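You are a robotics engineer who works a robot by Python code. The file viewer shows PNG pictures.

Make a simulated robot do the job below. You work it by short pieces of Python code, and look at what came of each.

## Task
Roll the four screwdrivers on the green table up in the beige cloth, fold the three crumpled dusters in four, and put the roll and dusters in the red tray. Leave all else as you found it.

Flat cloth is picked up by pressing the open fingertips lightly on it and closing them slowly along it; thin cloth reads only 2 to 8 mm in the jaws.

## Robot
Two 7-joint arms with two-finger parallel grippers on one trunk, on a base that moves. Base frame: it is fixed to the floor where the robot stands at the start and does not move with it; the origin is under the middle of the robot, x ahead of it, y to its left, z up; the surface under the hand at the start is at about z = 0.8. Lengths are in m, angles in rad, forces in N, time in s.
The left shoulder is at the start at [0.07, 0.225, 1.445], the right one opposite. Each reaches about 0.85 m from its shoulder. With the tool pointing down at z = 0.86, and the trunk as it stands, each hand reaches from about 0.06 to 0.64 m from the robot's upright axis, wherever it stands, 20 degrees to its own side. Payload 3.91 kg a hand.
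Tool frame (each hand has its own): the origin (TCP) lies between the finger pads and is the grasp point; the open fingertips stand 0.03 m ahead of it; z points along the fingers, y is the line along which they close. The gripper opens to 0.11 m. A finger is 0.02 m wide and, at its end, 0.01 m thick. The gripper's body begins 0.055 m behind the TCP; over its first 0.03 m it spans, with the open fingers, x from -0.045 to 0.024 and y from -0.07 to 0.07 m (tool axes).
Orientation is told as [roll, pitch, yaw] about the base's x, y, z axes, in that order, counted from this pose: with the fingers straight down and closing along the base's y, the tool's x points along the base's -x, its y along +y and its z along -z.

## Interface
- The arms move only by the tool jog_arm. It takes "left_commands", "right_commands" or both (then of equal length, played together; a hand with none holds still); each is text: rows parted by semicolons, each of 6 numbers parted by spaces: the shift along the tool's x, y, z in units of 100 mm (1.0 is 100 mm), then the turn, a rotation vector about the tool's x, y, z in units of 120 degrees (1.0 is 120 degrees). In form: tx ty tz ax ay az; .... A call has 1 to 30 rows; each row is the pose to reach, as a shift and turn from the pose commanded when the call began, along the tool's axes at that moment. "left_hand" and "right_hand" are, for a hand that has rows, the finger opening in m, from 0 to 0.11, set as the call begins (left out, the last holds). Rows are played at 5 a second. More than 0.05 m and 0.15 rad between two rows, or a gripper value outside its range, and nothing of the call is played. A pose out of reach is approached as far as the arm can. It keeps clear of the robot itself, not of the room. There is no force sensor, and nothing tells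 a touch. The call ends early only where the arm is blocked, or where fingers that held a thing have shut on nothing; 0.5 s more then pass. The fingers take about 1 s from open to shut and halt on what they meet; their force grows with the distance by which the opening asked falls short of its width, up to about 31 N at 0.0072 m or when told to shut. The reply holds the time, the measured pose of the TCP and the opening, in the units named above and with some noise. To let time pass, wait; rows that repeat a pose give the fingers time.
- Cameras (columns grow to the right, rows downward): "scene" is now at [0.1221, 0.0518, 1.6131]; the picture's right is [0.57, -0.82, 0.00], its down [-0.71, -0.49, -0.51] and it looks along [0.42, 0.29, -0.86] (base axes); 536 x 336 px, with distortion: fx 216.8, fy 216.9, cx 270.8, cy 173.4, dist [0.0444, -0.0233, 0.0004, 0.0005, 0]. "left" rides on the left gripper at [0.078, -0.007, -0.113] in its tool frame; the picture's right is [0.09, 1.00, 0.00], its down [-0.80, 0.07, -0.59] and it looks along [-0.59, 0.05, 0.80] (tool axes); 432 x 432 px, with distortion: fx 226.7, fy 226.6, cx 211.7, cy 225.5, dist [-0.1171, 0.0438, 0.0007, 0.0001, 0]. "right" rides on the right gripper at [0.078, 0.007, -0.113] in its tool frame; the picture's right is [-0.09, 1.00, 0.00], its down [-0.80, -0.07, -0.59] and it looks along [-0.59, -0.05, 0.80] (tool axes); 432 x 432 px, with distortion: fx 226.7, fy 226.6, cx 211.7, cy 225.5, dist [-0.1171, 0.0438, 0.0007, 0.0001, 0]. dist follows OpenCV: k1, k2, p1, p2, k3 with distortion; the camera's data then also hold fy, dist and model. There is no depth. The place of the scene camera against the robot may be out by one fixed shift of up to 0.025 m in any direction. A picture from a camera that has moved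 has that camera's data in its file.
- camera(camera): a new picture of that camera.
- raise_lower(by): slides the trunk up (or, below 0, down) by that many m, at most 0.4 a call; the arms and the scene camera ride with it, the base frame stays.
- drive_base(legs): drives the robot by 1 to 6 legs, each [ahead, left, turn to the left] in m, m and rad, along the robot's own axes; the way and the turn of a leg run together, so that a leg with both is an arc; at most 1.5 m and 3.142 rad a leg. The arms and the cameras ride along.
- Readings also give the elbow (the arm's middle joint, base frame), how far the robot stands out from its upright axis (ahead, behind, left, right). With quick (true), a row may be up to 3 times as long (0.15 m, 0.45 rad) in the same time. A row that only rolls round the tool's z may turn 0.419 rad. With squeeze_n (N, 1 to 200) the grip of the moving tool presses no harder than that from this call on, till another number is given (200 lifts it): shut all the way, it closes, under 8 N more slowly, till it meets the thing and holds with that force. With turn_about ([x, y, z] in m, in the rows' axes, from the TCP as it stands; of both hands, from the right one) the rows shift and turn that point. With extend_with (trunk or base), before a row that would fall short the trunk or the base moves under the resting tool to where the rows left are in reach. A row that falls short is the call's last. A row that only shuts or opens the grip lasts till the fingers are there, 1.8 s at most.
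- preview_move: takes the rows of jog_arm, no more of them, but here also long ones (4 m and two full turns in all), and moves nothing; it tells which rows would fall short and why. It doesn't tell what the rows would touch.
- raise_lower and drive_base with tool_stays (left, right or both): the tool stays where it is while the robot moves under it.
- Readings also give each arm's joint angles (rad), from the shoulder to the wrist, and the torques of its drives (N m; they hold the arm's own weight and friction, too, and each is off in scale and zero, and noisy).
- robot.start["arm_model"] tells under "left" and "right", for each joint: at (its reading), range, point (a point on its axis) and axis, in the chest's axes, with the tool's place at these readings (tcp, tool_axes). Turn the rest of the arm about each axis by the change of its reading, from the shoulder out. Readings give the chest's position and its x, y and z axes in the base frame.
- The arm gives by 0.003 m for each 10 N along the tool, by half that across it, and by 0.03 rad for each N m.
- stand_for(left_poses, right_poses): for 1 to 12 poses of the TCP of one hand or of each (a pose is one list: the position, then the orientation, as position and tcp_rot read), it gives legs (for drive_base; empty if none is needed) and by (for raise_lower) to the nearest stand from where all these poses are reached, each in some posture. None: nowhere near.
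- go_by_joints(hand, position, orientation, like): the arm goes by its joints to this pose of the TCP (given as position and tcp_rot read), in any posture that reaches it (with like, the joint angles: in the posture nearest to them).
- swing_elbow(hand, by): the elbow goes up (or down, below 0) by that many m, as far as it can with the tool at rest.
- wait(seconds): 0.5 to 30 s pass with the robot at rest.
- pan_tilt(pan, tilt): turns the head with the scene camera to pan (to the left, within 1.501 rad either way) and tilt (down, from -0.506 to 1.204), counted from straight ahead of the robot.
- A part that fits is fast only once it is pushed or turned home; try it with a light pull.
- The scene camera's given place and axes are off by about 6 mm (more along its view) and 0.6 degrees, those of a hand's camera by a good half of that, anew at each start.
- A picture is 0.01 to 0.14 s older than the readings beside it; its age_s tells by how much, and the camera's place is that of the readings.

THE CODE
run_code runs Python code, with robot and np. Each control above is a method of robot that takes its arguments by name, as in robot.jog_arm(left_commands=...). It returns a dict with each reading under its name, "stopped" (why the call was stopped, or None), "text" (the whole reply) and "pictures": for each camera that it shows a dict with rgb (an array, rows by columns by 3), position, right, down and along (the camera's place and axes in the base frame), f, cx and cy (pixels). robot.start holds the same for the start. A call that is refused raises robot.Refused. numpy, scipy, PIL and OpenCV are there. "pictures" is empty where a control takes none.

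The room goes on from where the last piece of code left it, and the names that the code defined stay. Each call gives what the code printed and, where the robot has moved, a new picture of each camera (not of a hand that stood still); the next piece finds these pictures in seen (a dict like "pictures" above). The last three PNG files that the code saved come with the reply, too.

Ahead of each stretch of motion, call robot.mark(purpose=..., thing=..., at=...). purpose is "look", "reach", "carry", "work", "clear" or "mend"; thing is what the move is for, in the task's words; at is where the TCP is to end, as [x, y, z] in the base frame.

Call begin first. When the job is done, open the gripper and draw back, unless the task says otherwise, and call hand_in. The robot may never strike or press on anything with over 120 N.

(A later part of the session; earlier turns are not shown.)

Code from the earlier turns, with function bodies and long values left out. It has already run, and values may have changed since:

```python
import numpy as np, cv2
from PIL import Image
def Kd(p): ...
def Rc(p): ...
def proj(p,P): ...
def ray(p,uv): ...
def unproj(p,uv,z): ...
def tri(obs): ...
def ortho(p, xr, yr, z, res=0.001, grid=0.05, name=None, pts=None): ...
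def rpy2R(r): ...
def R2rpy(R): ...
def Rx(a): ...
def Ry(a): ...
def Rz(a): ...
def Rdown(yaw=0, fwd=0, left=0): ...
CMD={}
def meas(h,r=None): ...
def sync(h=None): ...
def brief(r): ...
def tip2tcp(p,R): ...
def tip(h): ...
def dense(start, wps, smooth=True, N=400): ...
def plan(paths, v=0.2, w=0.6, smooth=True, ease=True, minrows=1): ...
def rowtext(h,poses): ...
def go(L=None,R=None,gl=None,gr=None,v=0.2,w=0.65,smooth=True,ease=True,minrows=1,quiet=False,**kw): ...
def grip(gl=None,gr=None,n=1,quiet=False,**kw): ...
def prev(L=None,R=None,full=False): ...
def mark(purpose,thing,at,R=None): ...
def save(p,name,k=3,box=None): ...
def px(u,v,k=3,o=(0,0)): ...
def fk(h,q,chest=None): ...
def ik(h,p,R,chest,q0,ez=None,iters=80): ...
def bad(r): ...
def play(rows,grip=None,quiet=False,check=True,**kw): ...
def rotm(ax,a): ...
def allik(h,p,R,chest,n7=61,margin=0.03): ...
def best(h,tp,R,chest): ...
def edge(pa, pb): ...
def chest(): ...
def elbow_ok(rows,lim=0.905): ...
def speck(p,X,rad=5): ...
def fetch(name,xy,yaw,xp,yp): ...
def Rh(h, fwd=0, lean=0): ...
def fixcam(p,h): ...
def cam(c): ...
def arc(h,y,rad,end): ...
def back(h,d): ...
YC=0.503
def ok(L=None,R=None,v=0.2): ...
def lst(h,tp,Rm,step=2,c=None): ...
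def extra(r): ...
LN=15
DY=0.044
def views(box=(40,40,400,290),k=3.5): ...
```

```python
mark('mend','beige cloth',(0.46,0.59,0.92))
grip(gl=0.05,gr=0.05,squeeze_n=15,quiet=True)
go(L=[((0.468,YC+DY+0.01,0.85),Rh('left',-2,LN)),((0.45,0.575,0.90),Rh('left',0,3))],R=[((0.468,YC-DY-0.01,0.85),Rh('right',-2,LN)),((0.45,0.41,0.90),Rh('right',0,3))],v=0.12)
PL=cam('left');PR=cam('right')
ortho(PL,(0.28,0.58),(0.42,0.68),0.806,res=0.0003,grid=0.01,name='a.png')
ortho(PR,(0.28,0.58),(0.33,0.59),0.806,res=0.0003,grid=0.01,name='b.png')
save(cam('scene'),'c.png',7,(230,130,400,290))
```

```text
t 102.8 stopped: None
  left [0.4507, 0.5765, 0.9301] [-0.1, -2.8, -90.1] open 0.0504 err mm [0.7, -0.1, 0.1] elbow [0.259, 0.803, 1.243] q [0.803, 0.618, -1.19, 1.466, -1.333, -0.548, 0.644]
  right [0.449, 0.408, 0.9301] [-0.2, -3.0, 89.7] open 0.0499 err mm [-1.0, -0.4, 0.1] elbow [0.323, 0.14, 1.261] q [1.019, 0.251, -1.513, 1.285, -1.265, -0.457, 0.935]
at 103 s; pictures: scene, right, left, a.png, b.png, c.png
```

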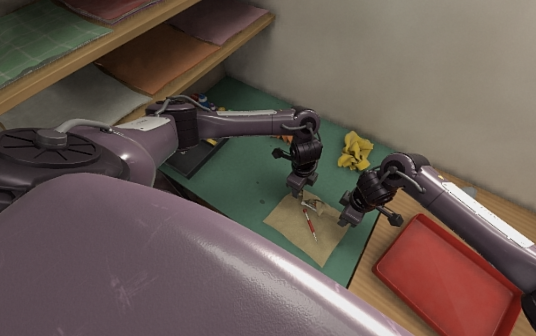

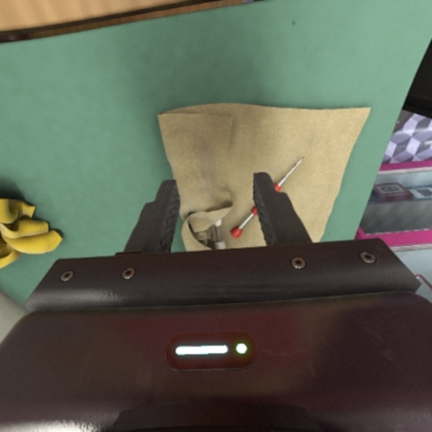

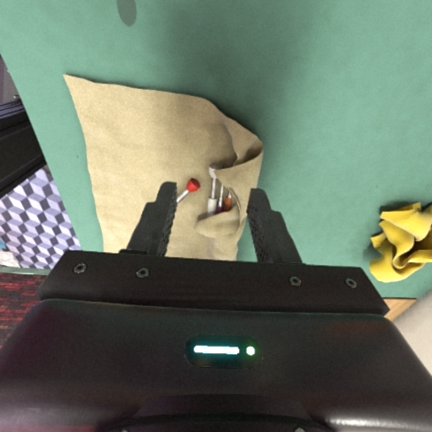

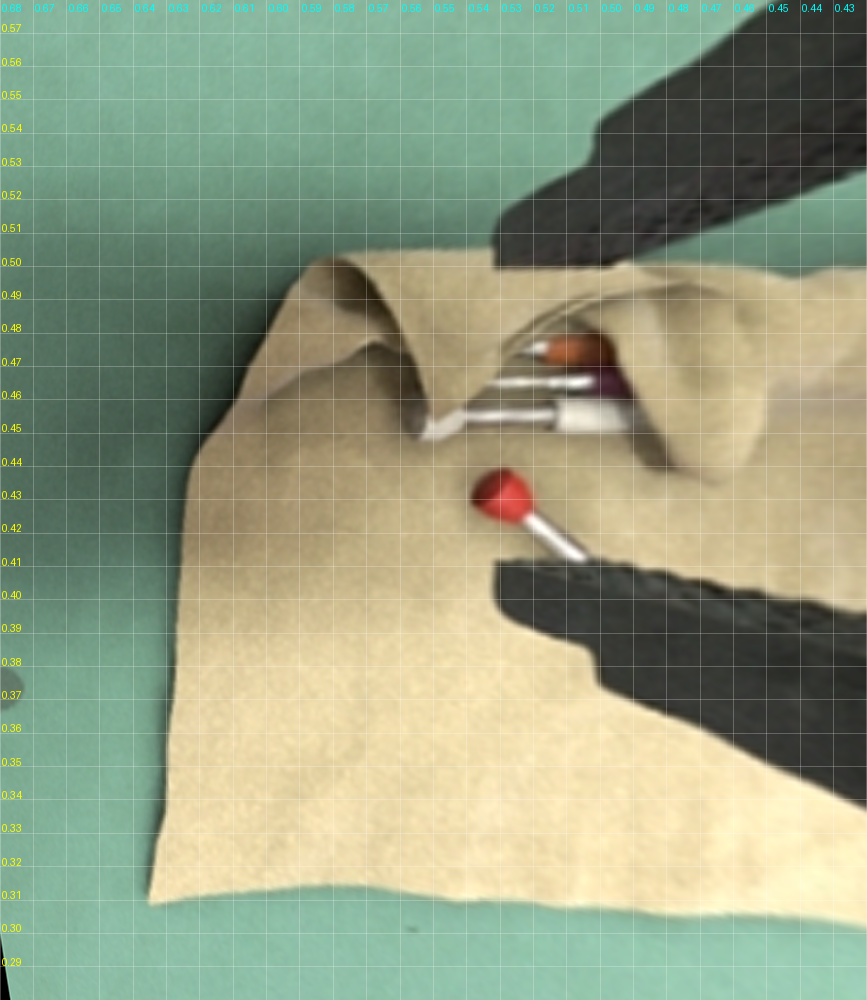

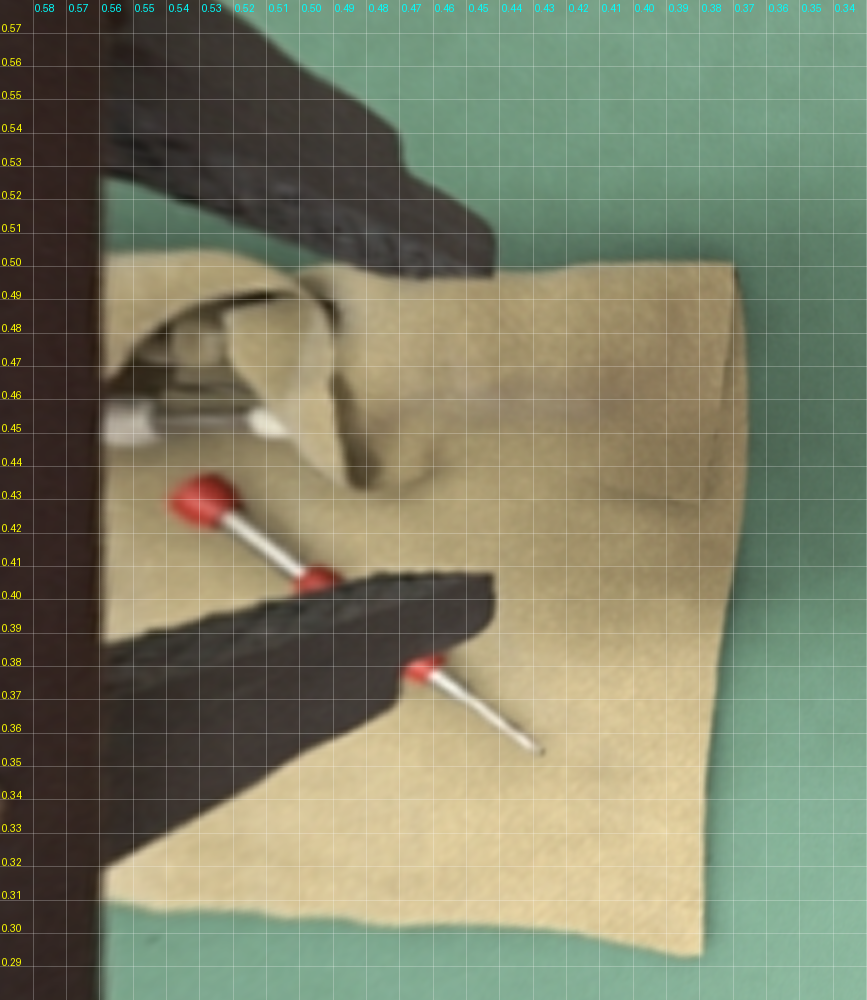

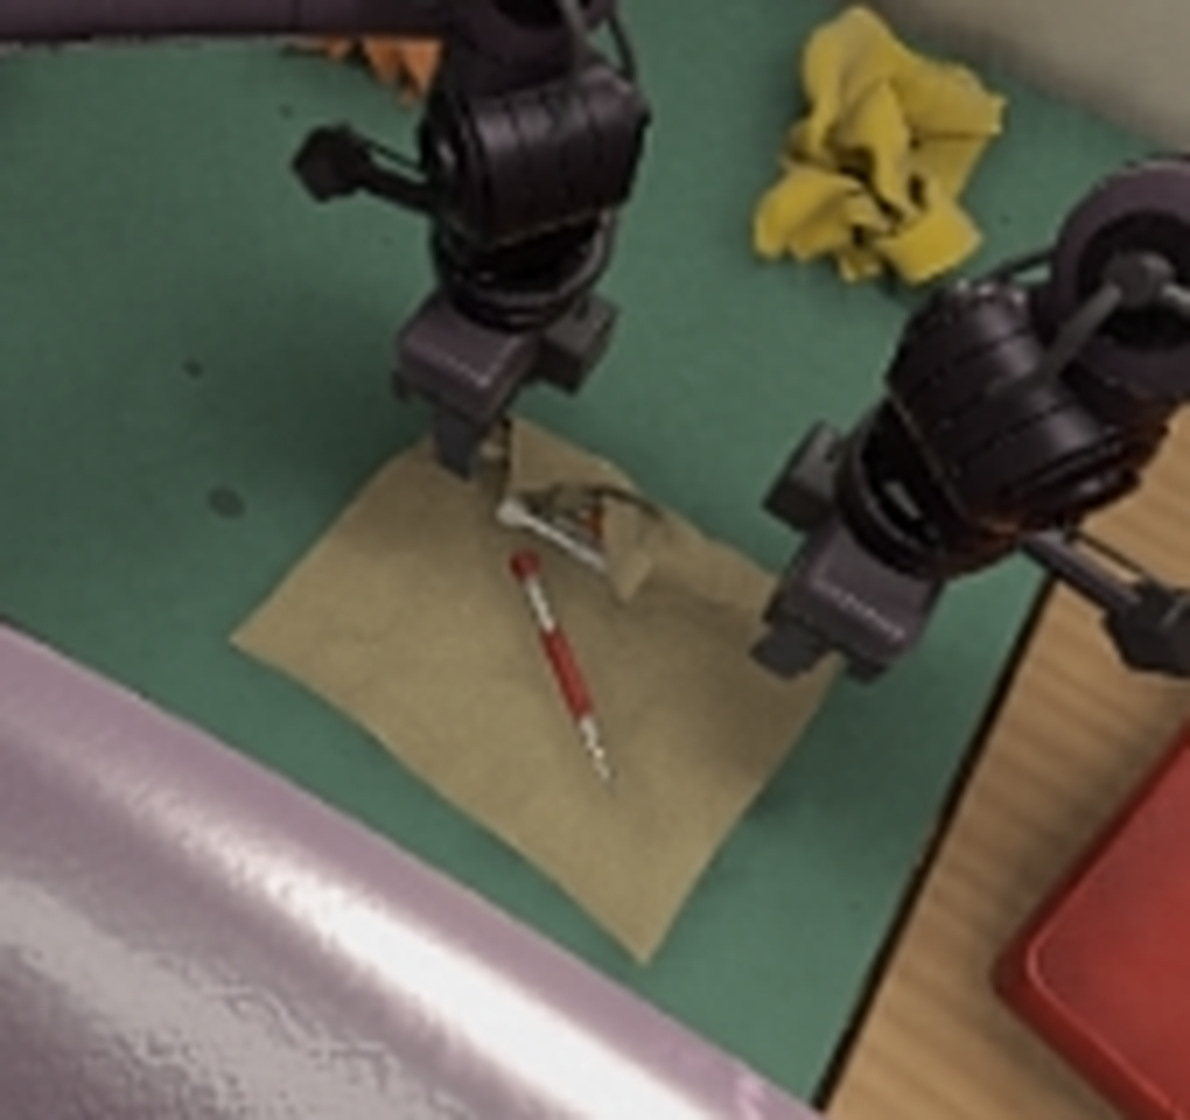

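```python
save(PL,'a.png',10,(170,110,290,262))
save(PR,'b.png',12,(165,170,275,255))
```

```text
at 103 s; pictures: a.png, b.png
```

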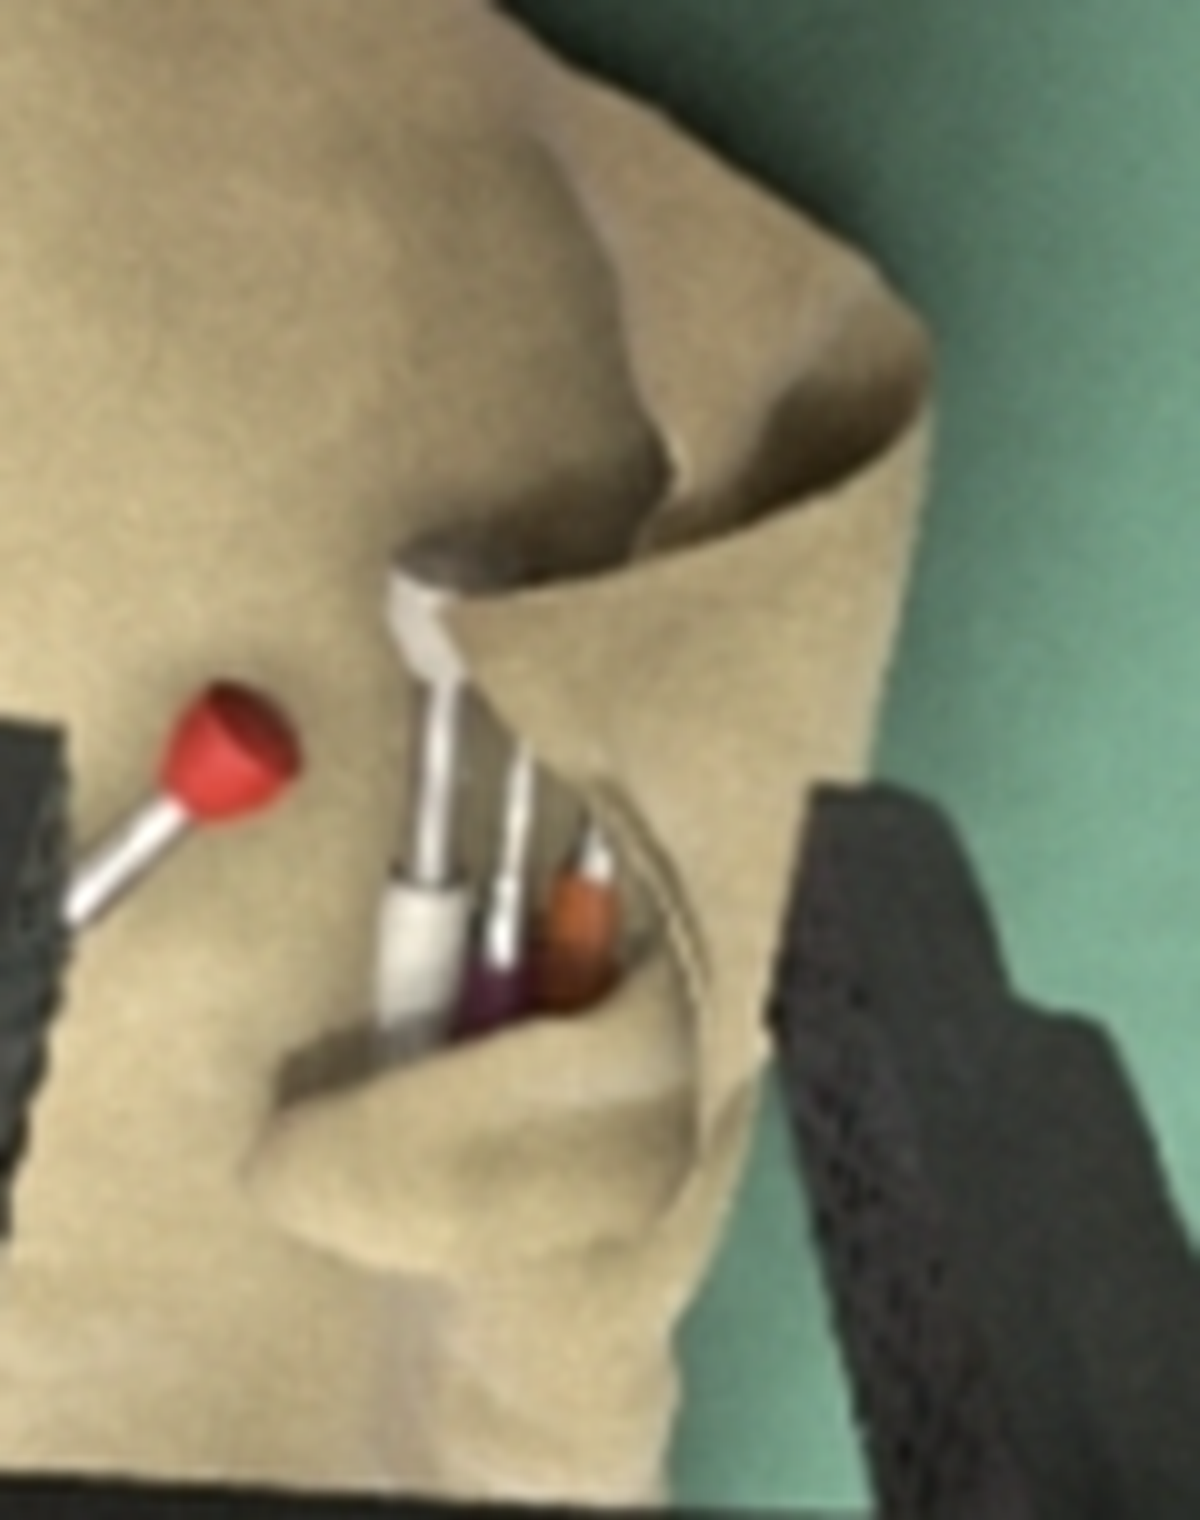

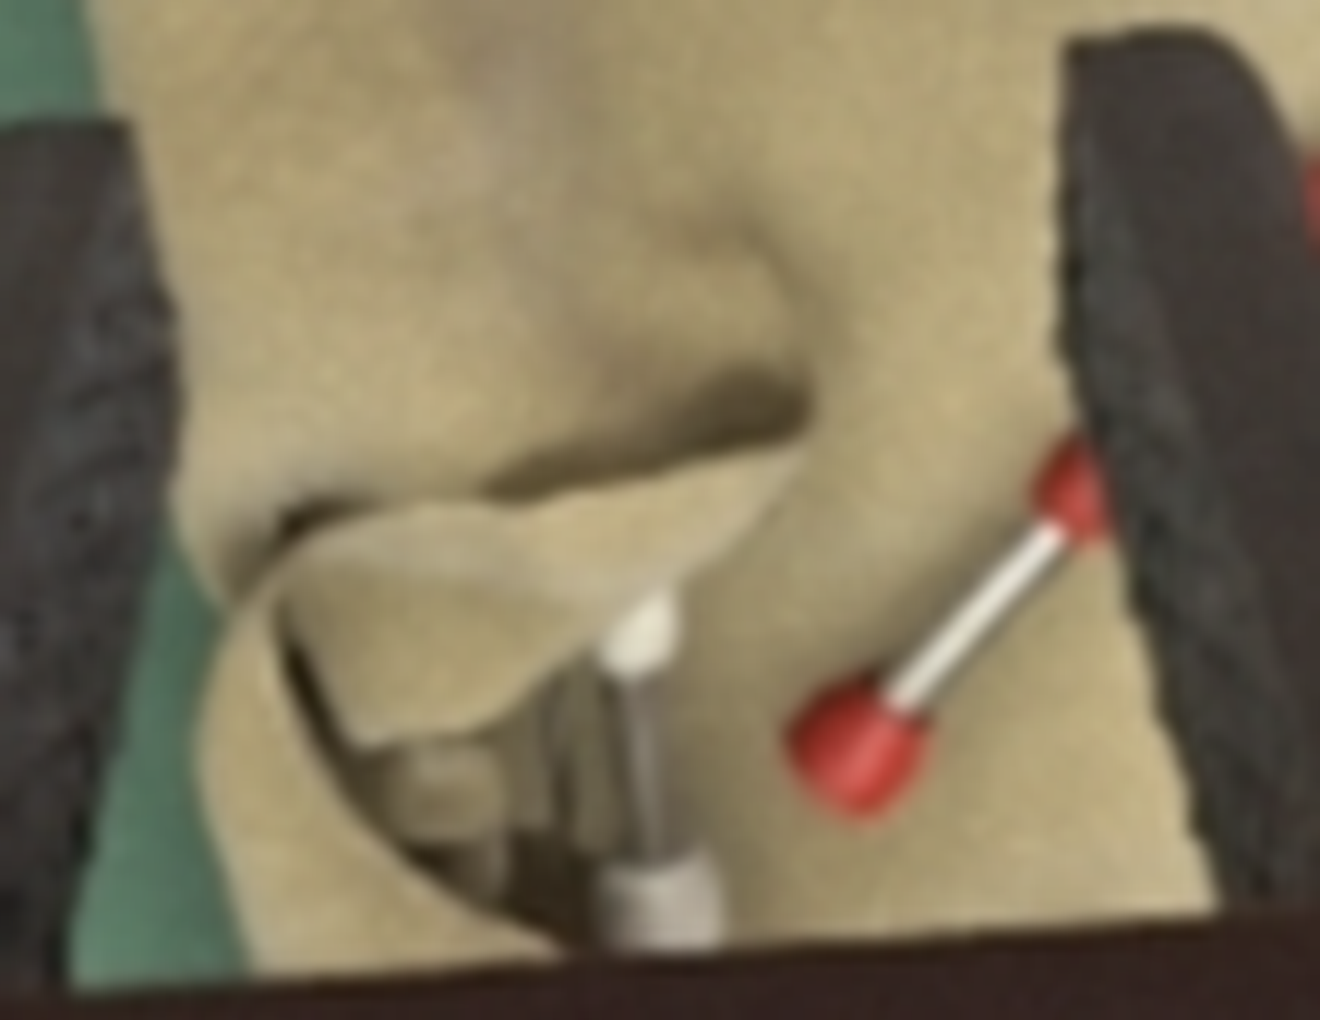

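```python
cap=unproj(PR,px(858,748,12,(165,170)),0.809)[0]; print(cap, unproj(PL,px(232,750,10,(170,110)),0.809)[0])
PLa,PRa=PL,PR
mark('mend','red screwdriver',(0.392,0.478,0.865))
Lw=[((0.478,0.60,0.87),Rdown(0,0,-30))]; Rw=[((0.392,0.478,0.835),Rdown(54.5))]
print(ok(Lw,Rw))
go(L=Lw,R=Rw,gl=0.04,gr=0.026,v=0.12)
PL,PR=views((40,20,400,290))
ortho(PR,(0.32,0.50),(0.39,0.57),0.8075,res=0.0002,grid=0.01,name='c.png')
```

```text
[0.42985151 0.5259154  0.809     ] [0.43158046 0.53160846 0.809     ]
OK
t 106.2 stopped: None
  left [0.4777, 0.6151, 0.896] [-29.8, 0.1, 0.0] open 0.0405 err mm [-0.3, 0.1, 0.0] elbow [0.21, 0.817, 1.213] q [0.55, 0.66, -0.796, 1.164, -1.182, -0.145, 1.621]
  right [0.3908, 0.4776, 0.8649] [0.2, 0.0, 54.7] open 0.026 err mm [-1.2, -0.4, -0.1] elbow [0.29, 0.211, 1.21] q [0.815, 0.012, -1.478, 1.051, -1.189, -0.672, 1.482]
at 106 s; pictures: scene, right, left, a.png, b.png, c.png
```

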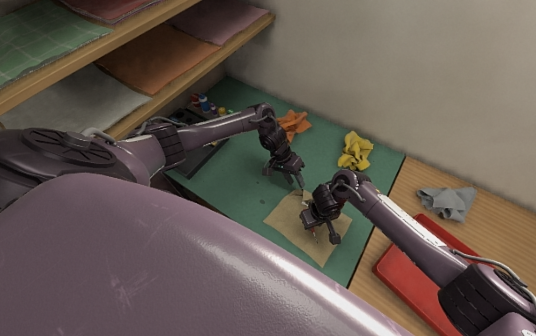

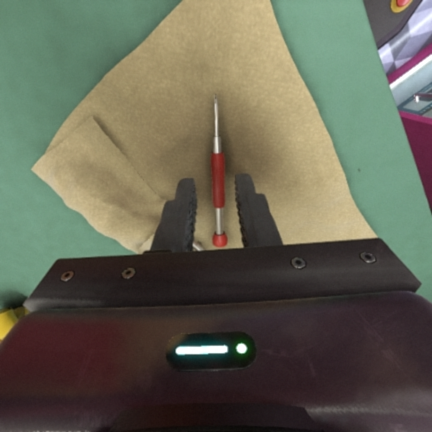

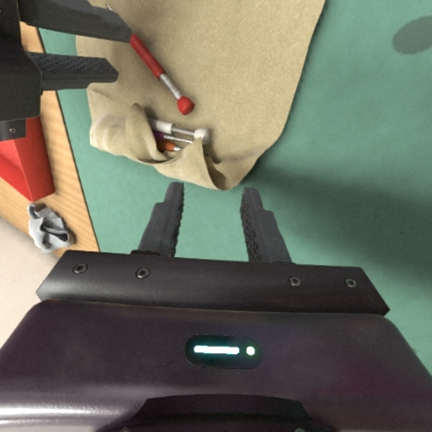

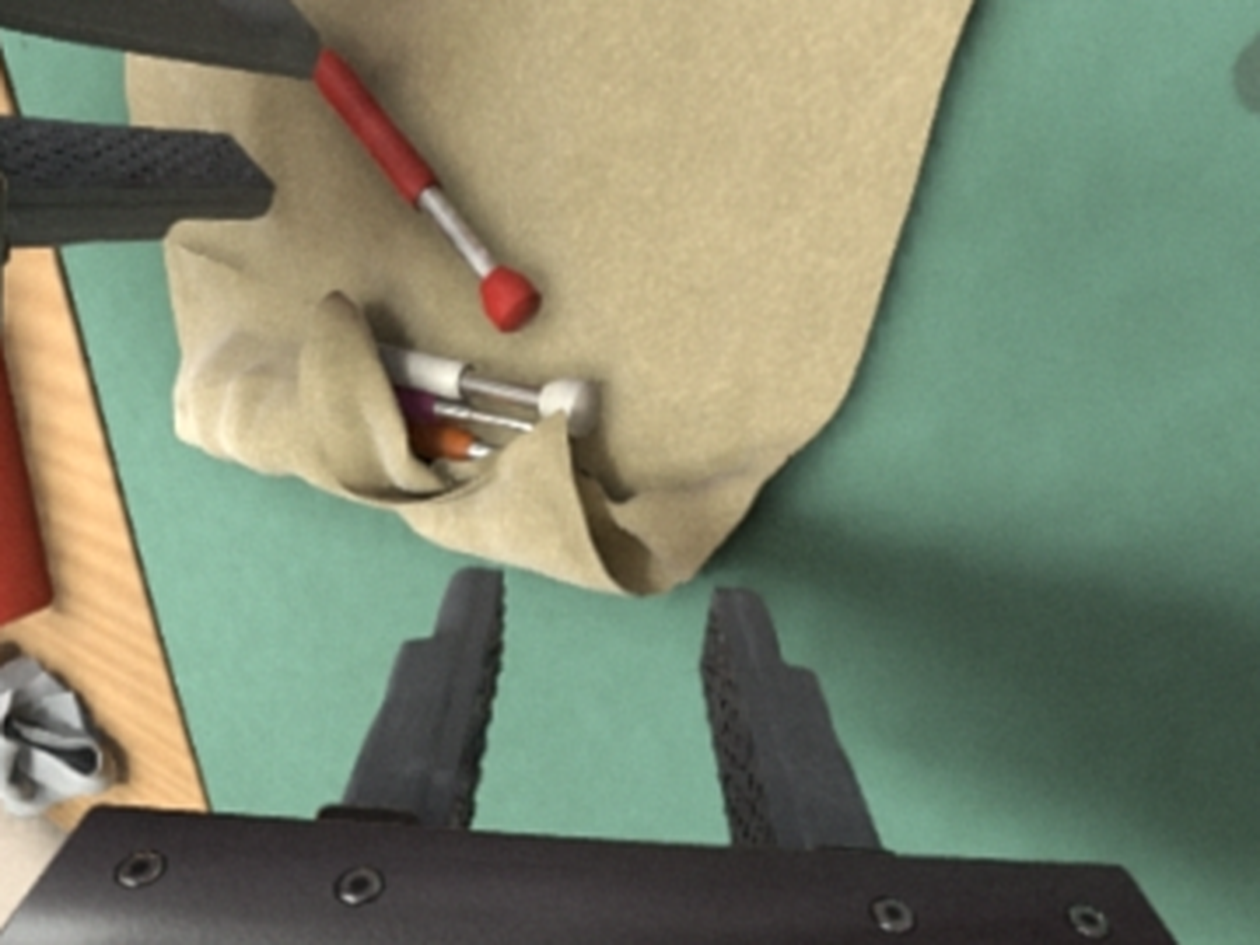

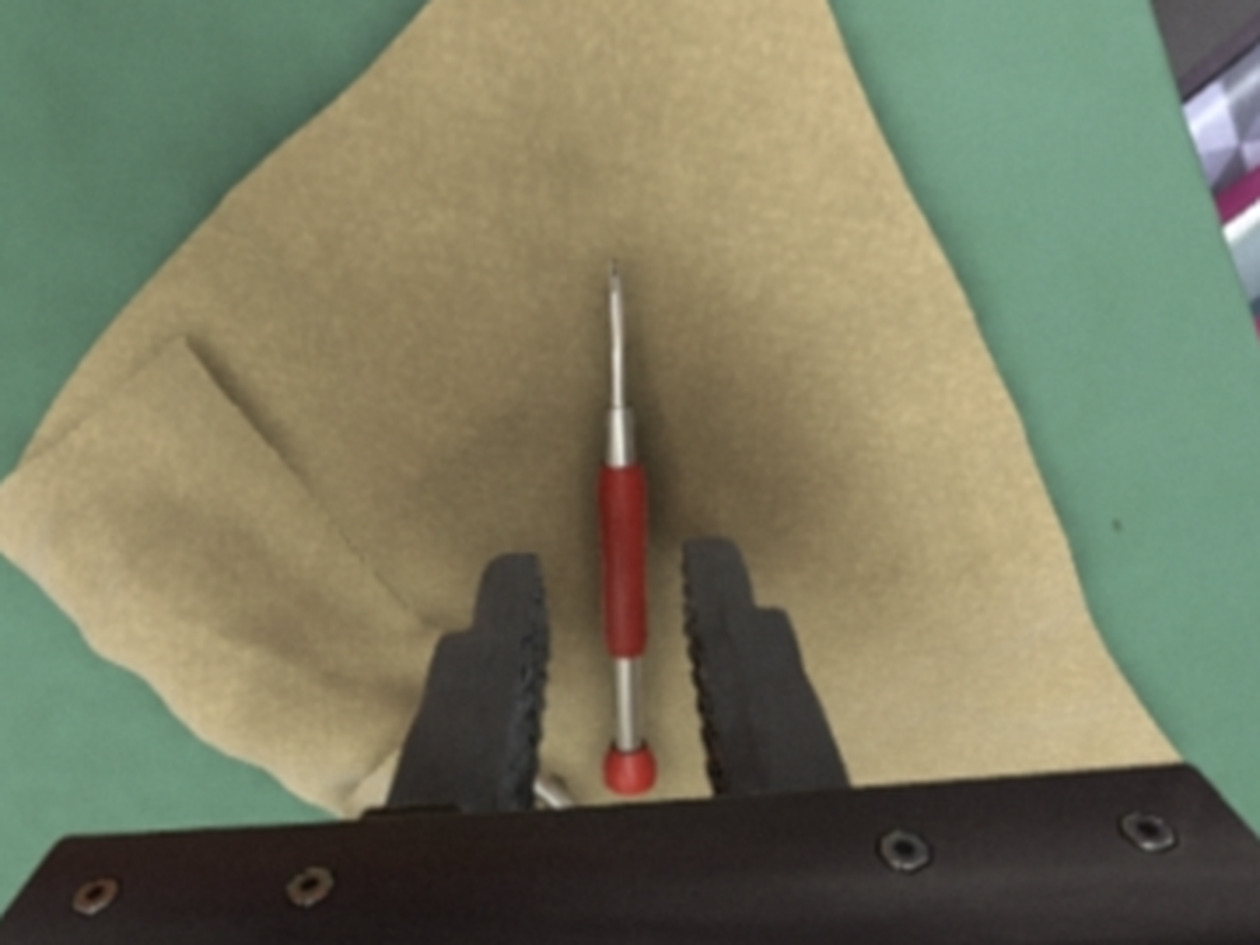

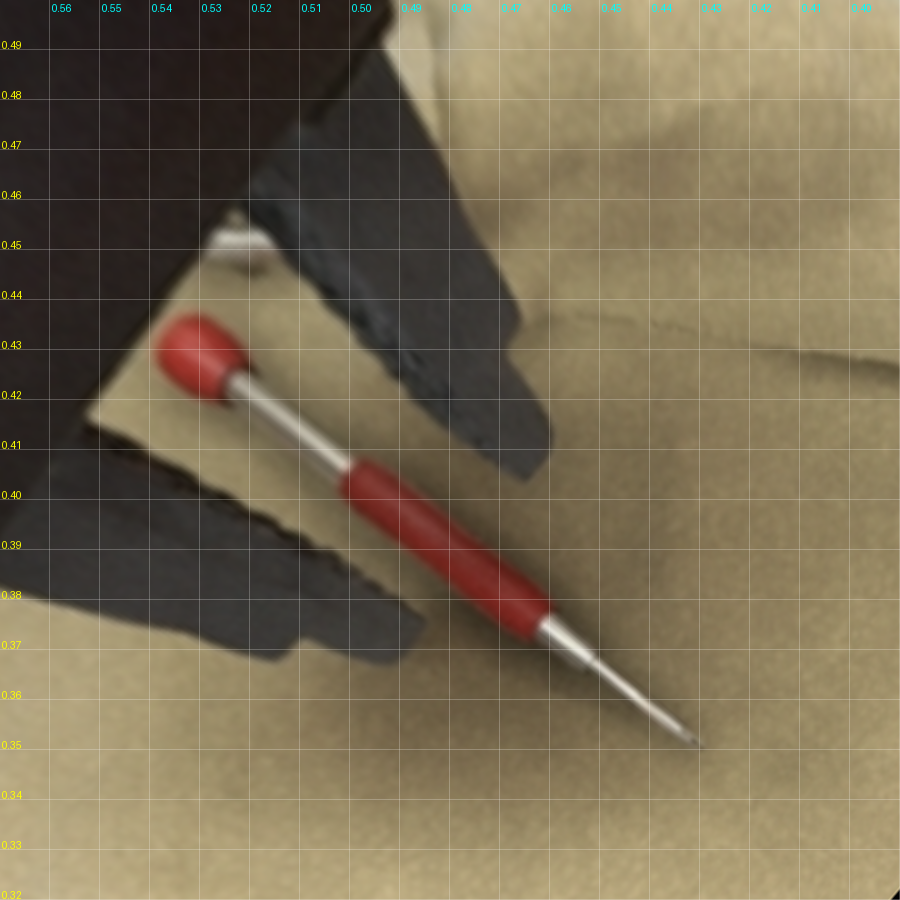

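```python
def curve3d(pa,A,pb,B):
    # for each pixel of A in pa: the point on polyline B in pb that meets its ray best
    B=np.array(B,float); t=np.linspace(0,len(B)-1,300); Bd=np.stack([np.interp(t,np.arange(len(B)),B[:,k]) for k in range(2)],1)
    vb=ray(pb,Bd); out=[]
    for a in A:
        va=ray(pa,a)[0]; n=np.cross(va,vb); d=np.abs(n@(pb['position']-pa['position']))/np.linalg.norm(n,axis=1)
        i=d.argmin(); X,e=tri([(pa,a),(pb,Bd[i])]); out.append((X.round(4).tolist(),float(e[0])))
    return out
a=lambda u,v:px(u,v,10,(170,110)); b=lambda u,v:px(u,v,3.5,(40,20))
print('corner',tri([(PLa,a(435,598)),(PL,b(561,408))]))
print('notch',tri([(PLa,a(680,470)),(PL,b(622,502))]))
print('white handle end',tri([(PLa,a(422,880)),(PL,b(465,382))]))
print('side',curve3d(PL,[b(570,440),b(574,480),b(590,540),b(620,585)],PLa,[a(435,598),a(520,592),a(640,562),a(760,515),a(860,470),a(925,400)]))
print('front',curve3d(PL,[b(535,428),b(500,452),b(470,480),b(420,500)],PLa,[a(435,598),a(470,680),a(540,750),a(600,790),a(660,900),a(695,1000),a(700,1150)]))
mark('mend','red screwdriver',(0.39,0.481,0.834))
go(R=[((0.3905,0.481,0.8035),Rdown(53.5))],v=0.08,quiet=True)
r=grip(gr=0.0,squeeze_n=15)
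```

```text
corner (array([0.45260017, 0.55916874, 0.82302084]), [np.float64(0.0001), np.float64(0.0001)])
notch (array([0.47810804, 0.57081772, 0.80883116]), [np.float64(0.0012), np.float64(0.0012)])
white handle end (array([0.45520998, 0.5177934 , 0.81033849]), [np.float64(0.001), np.float64(0.001)])
side [([0.4638, 0.5563, 0.8124], 0.0), ([0.4713, 0.563, 0.8203], 0.0), ([0.4838, 0.5725, 0.8262], 0.0), ([0.4966, 0.5801, 0.8208], 0.0)]
front [([0.4543, 0.5612, 0.8375], 0.0), ([0.4666, 0.5436, 0.827], 0.0), ([0.4755, 0.5358, 0.8297], 0.0), ([0.4842, 0.5204, 0.8329], 0.0)]
t 108.8 stopped: None
  left [0.4776, 0.6152, 0.896] [-29.8, 0.1, -0.1] open 0.0405 err mm [-0.4, 0.2, 0.0] elbow [0.21, 0.817, 1.213] q [0.552, 0.66, -0.796, 1.164, -1.182, -0.145, 1.621]
  right [0.389, 0.4805, 0.8335] [0.2, 0.1, 53.2] open 0.0087 err mm [-1.5, -0.5, 0.0] elbow [0.282, 0.224, 1.203] q [0.78, -0.031, -1.51, 0.93, -1.082, -0.653, 1.408]
at 109 s; pictures: scene, right
```

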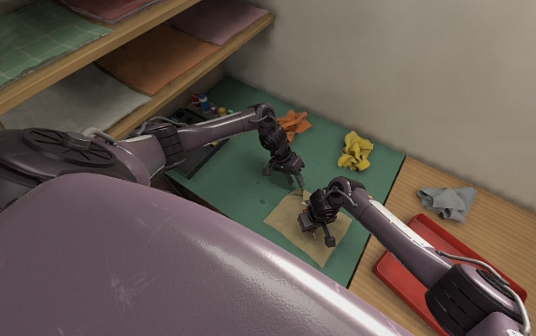

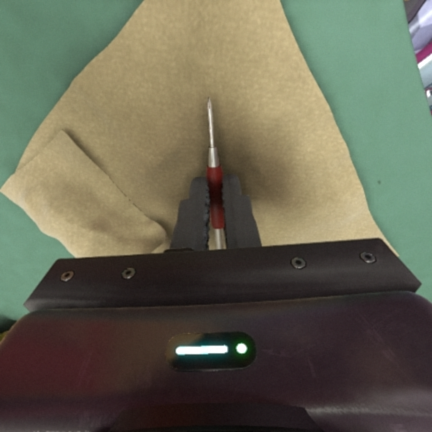

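```python
Rl=Rdown(0,0,-40)
mark('mend','corner of the beige cloth',(0.474,0.549,0.822),Rl)
go(L=[((0.474,0.582,0.84),Rl),((0.474,0.568,0.824),Rl),((0.474,0.549,0.822),Rl)],gl=0.026,v=0.06)
p=cam('left'); save(p,'a.png',5,(100,90,330,270))
```

```text
t 110.7 stopped: None
  left [0.474, 0.5678, 0.8452] [-39.8, -0.1, -0.1] open 0.0267 err mm [0.0, -0.5, 0.2] elbow [0.223, 0.773, 1.19] q [0.55, 0.492, -0.827, 0.871, -1.089, 0.028, 1.428]
  right [0.389, 0.4805, 0.8336] [0.2, 0.2, 53.2] open 0.0087 err mm [-1.5, -0.5, 0.1] elbow [0.282, 0.225, 1.203] q [0.78, -0.033, -1.51, 0.929, -1.082, -0.653, 1.408]
at 111 s; pictures: scene, left, a.png
```

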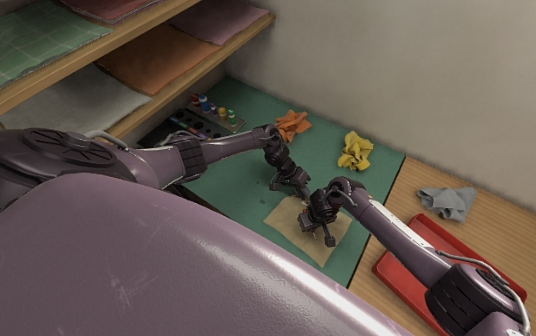

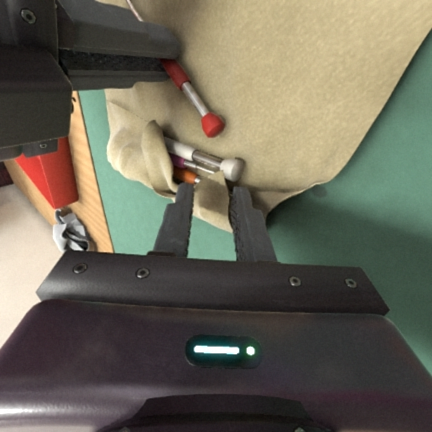

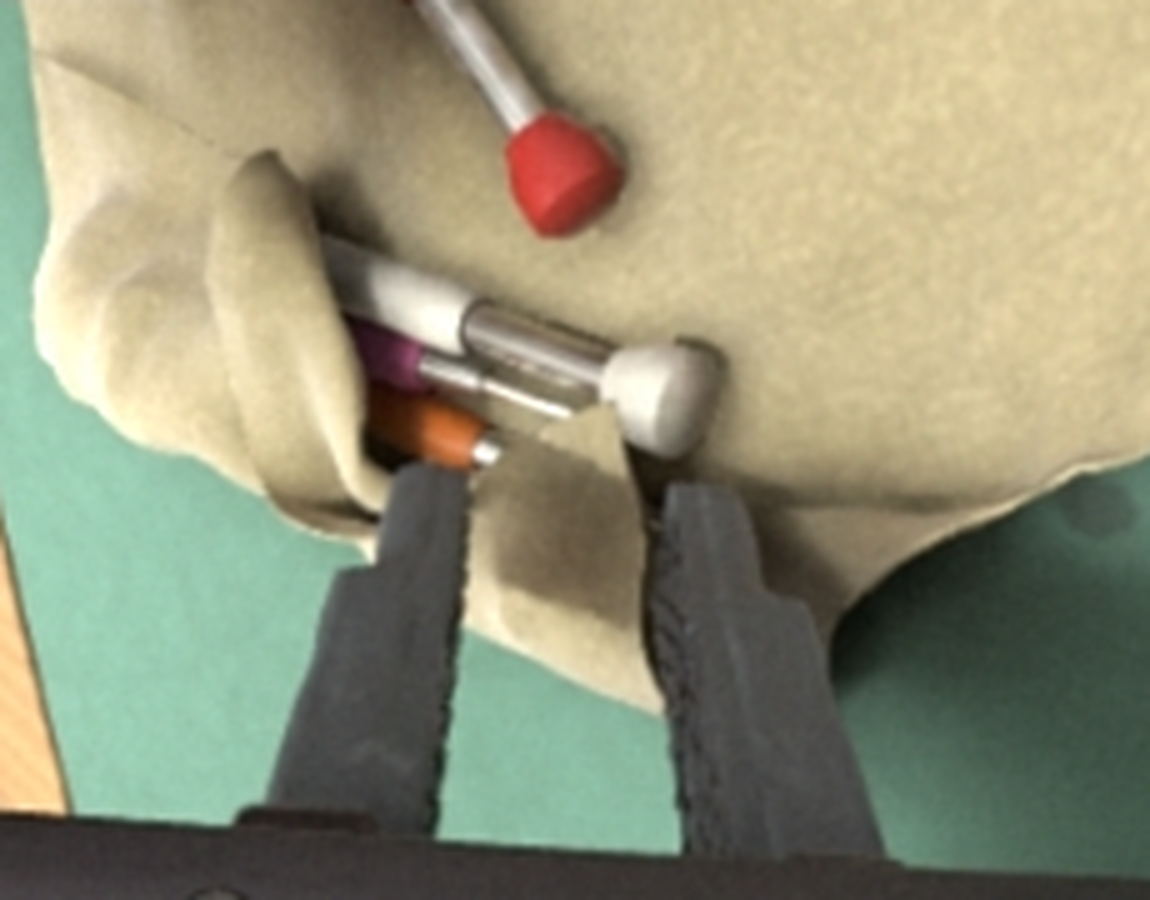

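```python
r=grip(gl=0.0,squeeze_n=12)
p=cam('left'); save(p,'a.png',5,(100,90,330,270))
```

```text
t 112.5 stopped: None
  left [0.4734, 0.5688, 0.8446] [-39.9, 0.0, -0.2] open 0.0016 err mm [-0.6, 0.5, -0.4] elbow [0.223, 0.774, 1.19] q [0.55, 0.492, -0.827, 0.867, -1.091, 0.031, 1.424]
  right [0.389, 0.4805, 0.8336] [0.2, 0.2, 53.2] open 0.0087 err mm [-1.5, -0.5, 0.1] elbow [0.282, 0.224, 1.203] q [0.78, -0.033, -1.51, 0.929, -1.082, -0.653, 1.408]
at 113 s; pictures: scene, left, a.png
```

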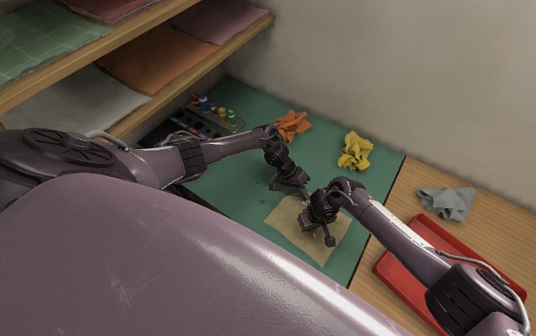

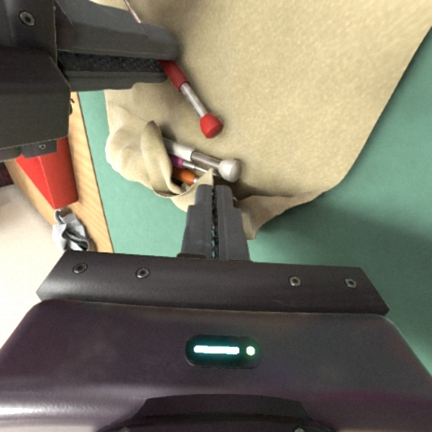

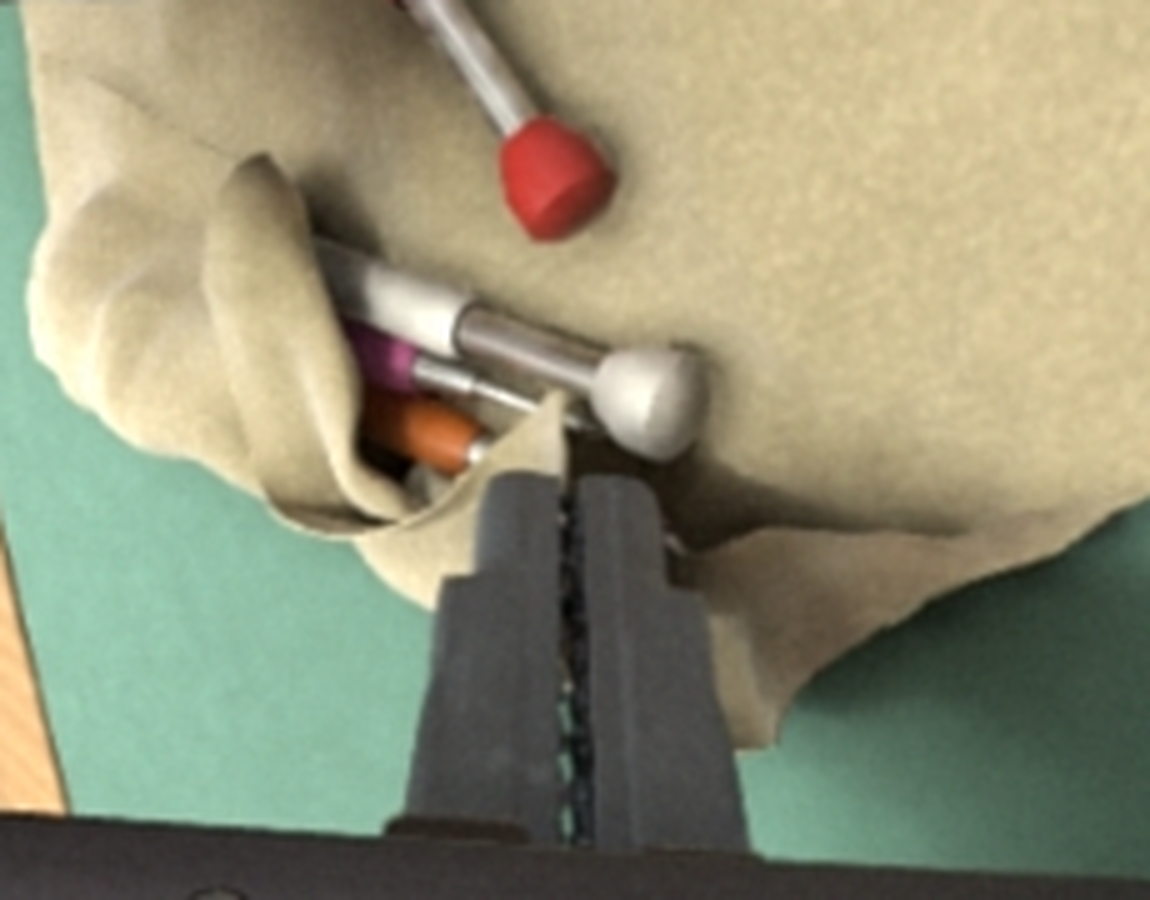

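```python
mark('mend','flap of the beige cloth',(0.512,0.625,0.855),Rl)
go(L=[((0.485,0.575,0.842),Rl),((0.512,0.624,0.852),Rl)],R=[((0.392,0.483,0.82),Rdown(62)),((0.405,0.505,0.828),Rdown(90))],v=0.07)
PL,PR=views((20,0,400,290),3.2)
save(cam('scene'),'c.png',7,(230,130,400,290))
```

```text
t 114.8 stopped: None
  left [0.513, 0.6442, 0.8743] [-40.0, 0.0, -0.2] open 0.0016 err mm [1.0, 0.9, -0.7] elbow [0.264, 0.775, 1.225] q [0.754, 0.501, -0.885, 0.571, -1.239, 0.164, 1.278]
  right [0.4036, 0.5049, 0.8583] [-0.1, 0.1, 89.9] open 0.0087 err mm [-1.4, -0.1, 0.3] elbow [0.304, 0.252, 1.234] q [0.922, -0.126, -1.665, 0.883, -1.124, -0.487, 0.93]
at 115 s; pictures: scene, right, left, a.png, b.png, c.png
```

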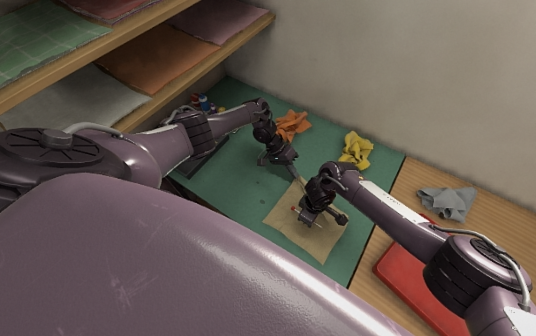

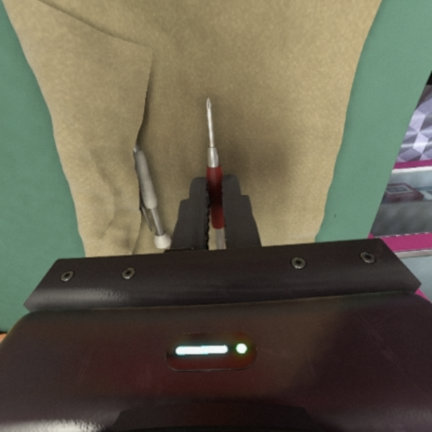

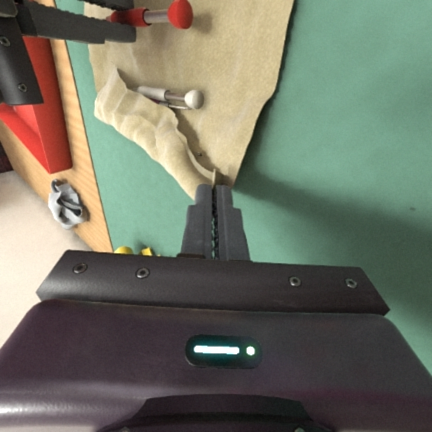

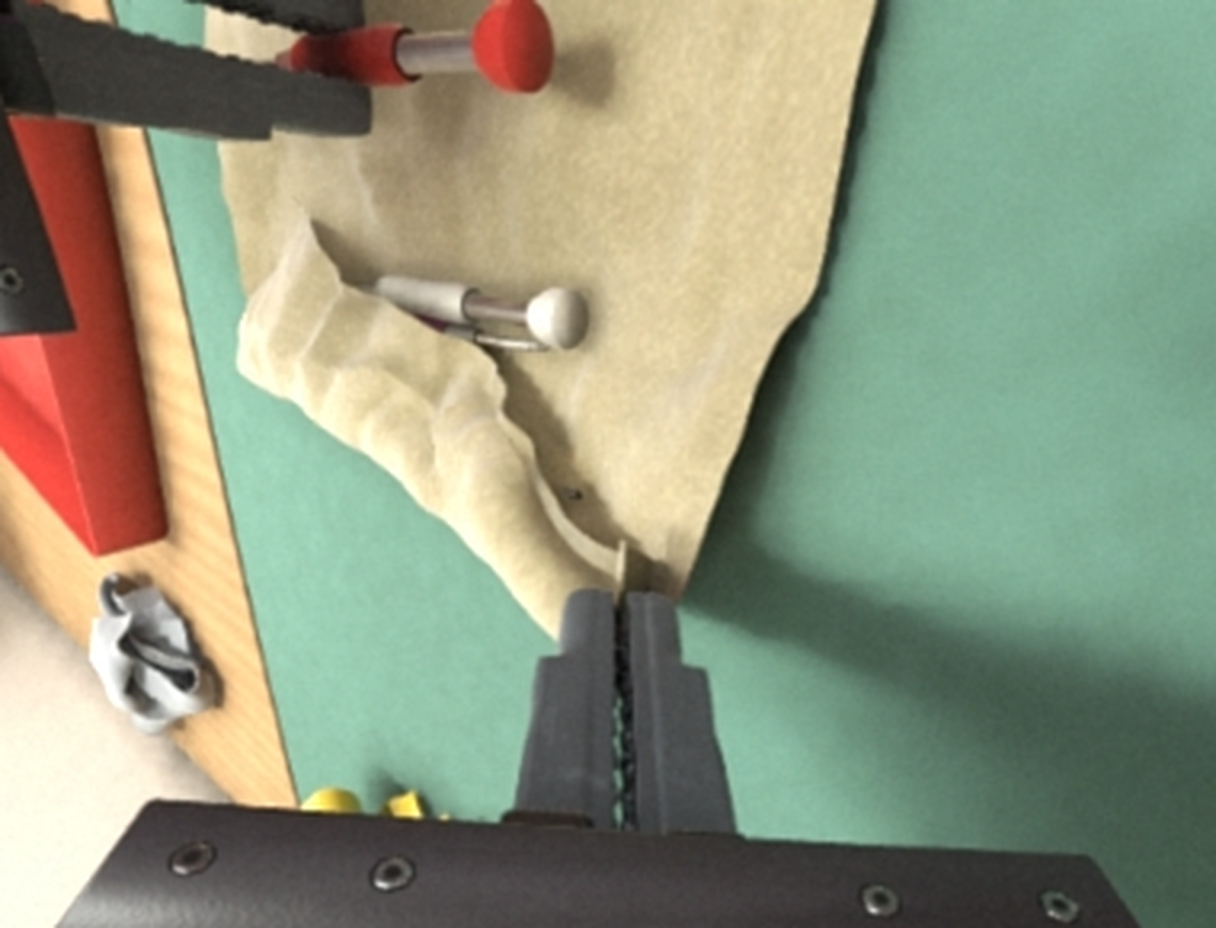

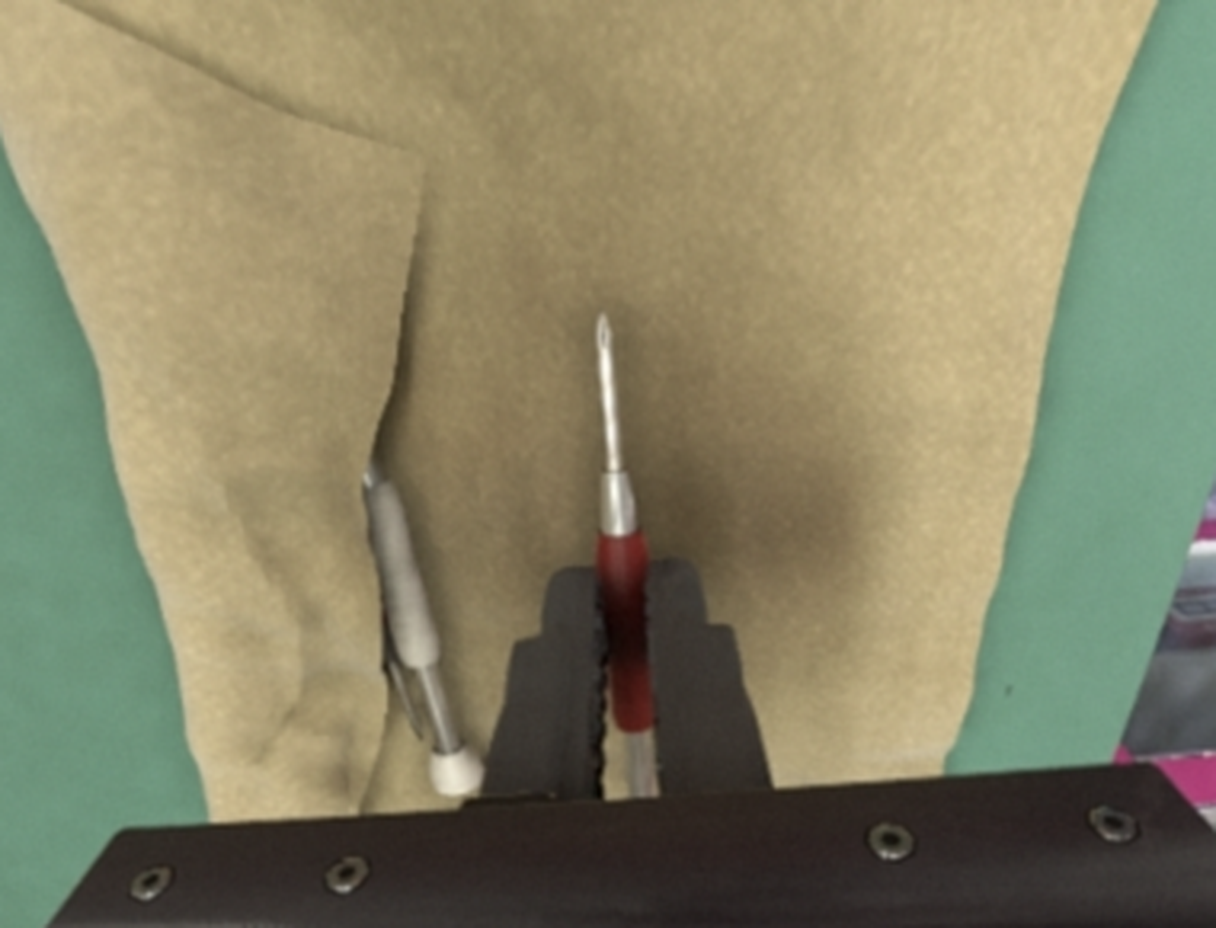

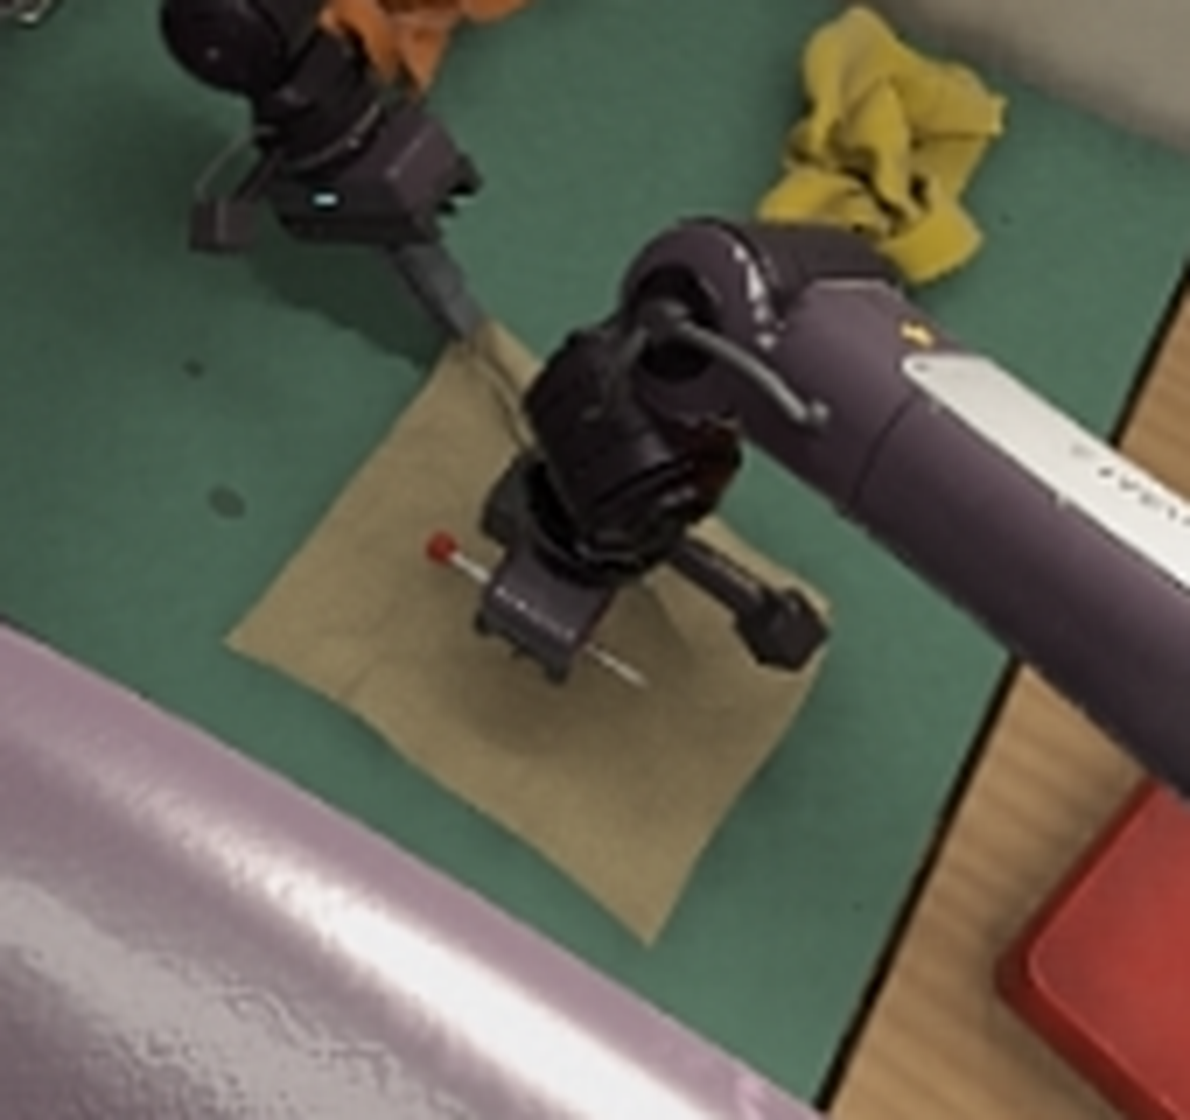

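```python
ortho(PR,(0.38,0.55),(0.36,0.60),0.8075,res=0.0002,grid=0.01,name='a.png')
save(PL,'b.png',9,(120,70,260,200))
o=(20,0);k=3.2
print('white cap',tri([(PL,px(557,318,k,o)),(PR,px(456,772,k,o))]))
print('red cap',unproj(PL,px(512,45,k,o),0.834))
for z in (0.805,0.815,0.825,0.835): print(unproj(PL,px(572,494,k,o),z))
```

```text
white cap (array([0.45928623, 0.56114919, 0.80631013]), [np.float64(0.0003), np.float64(0.0003)])
red cap [[0.40582317 0.57155629 0.834     ]]
[[0.50754945 0.56903377 0.805     ]]
[[0.50299469 0.57794823 0.815     ]]
[[0.49843993 0.58686269 0.825     ]]
[[0.49388517 0.59577715 0.835     ]]
at 115 s; pictures: a.png, b.png
```

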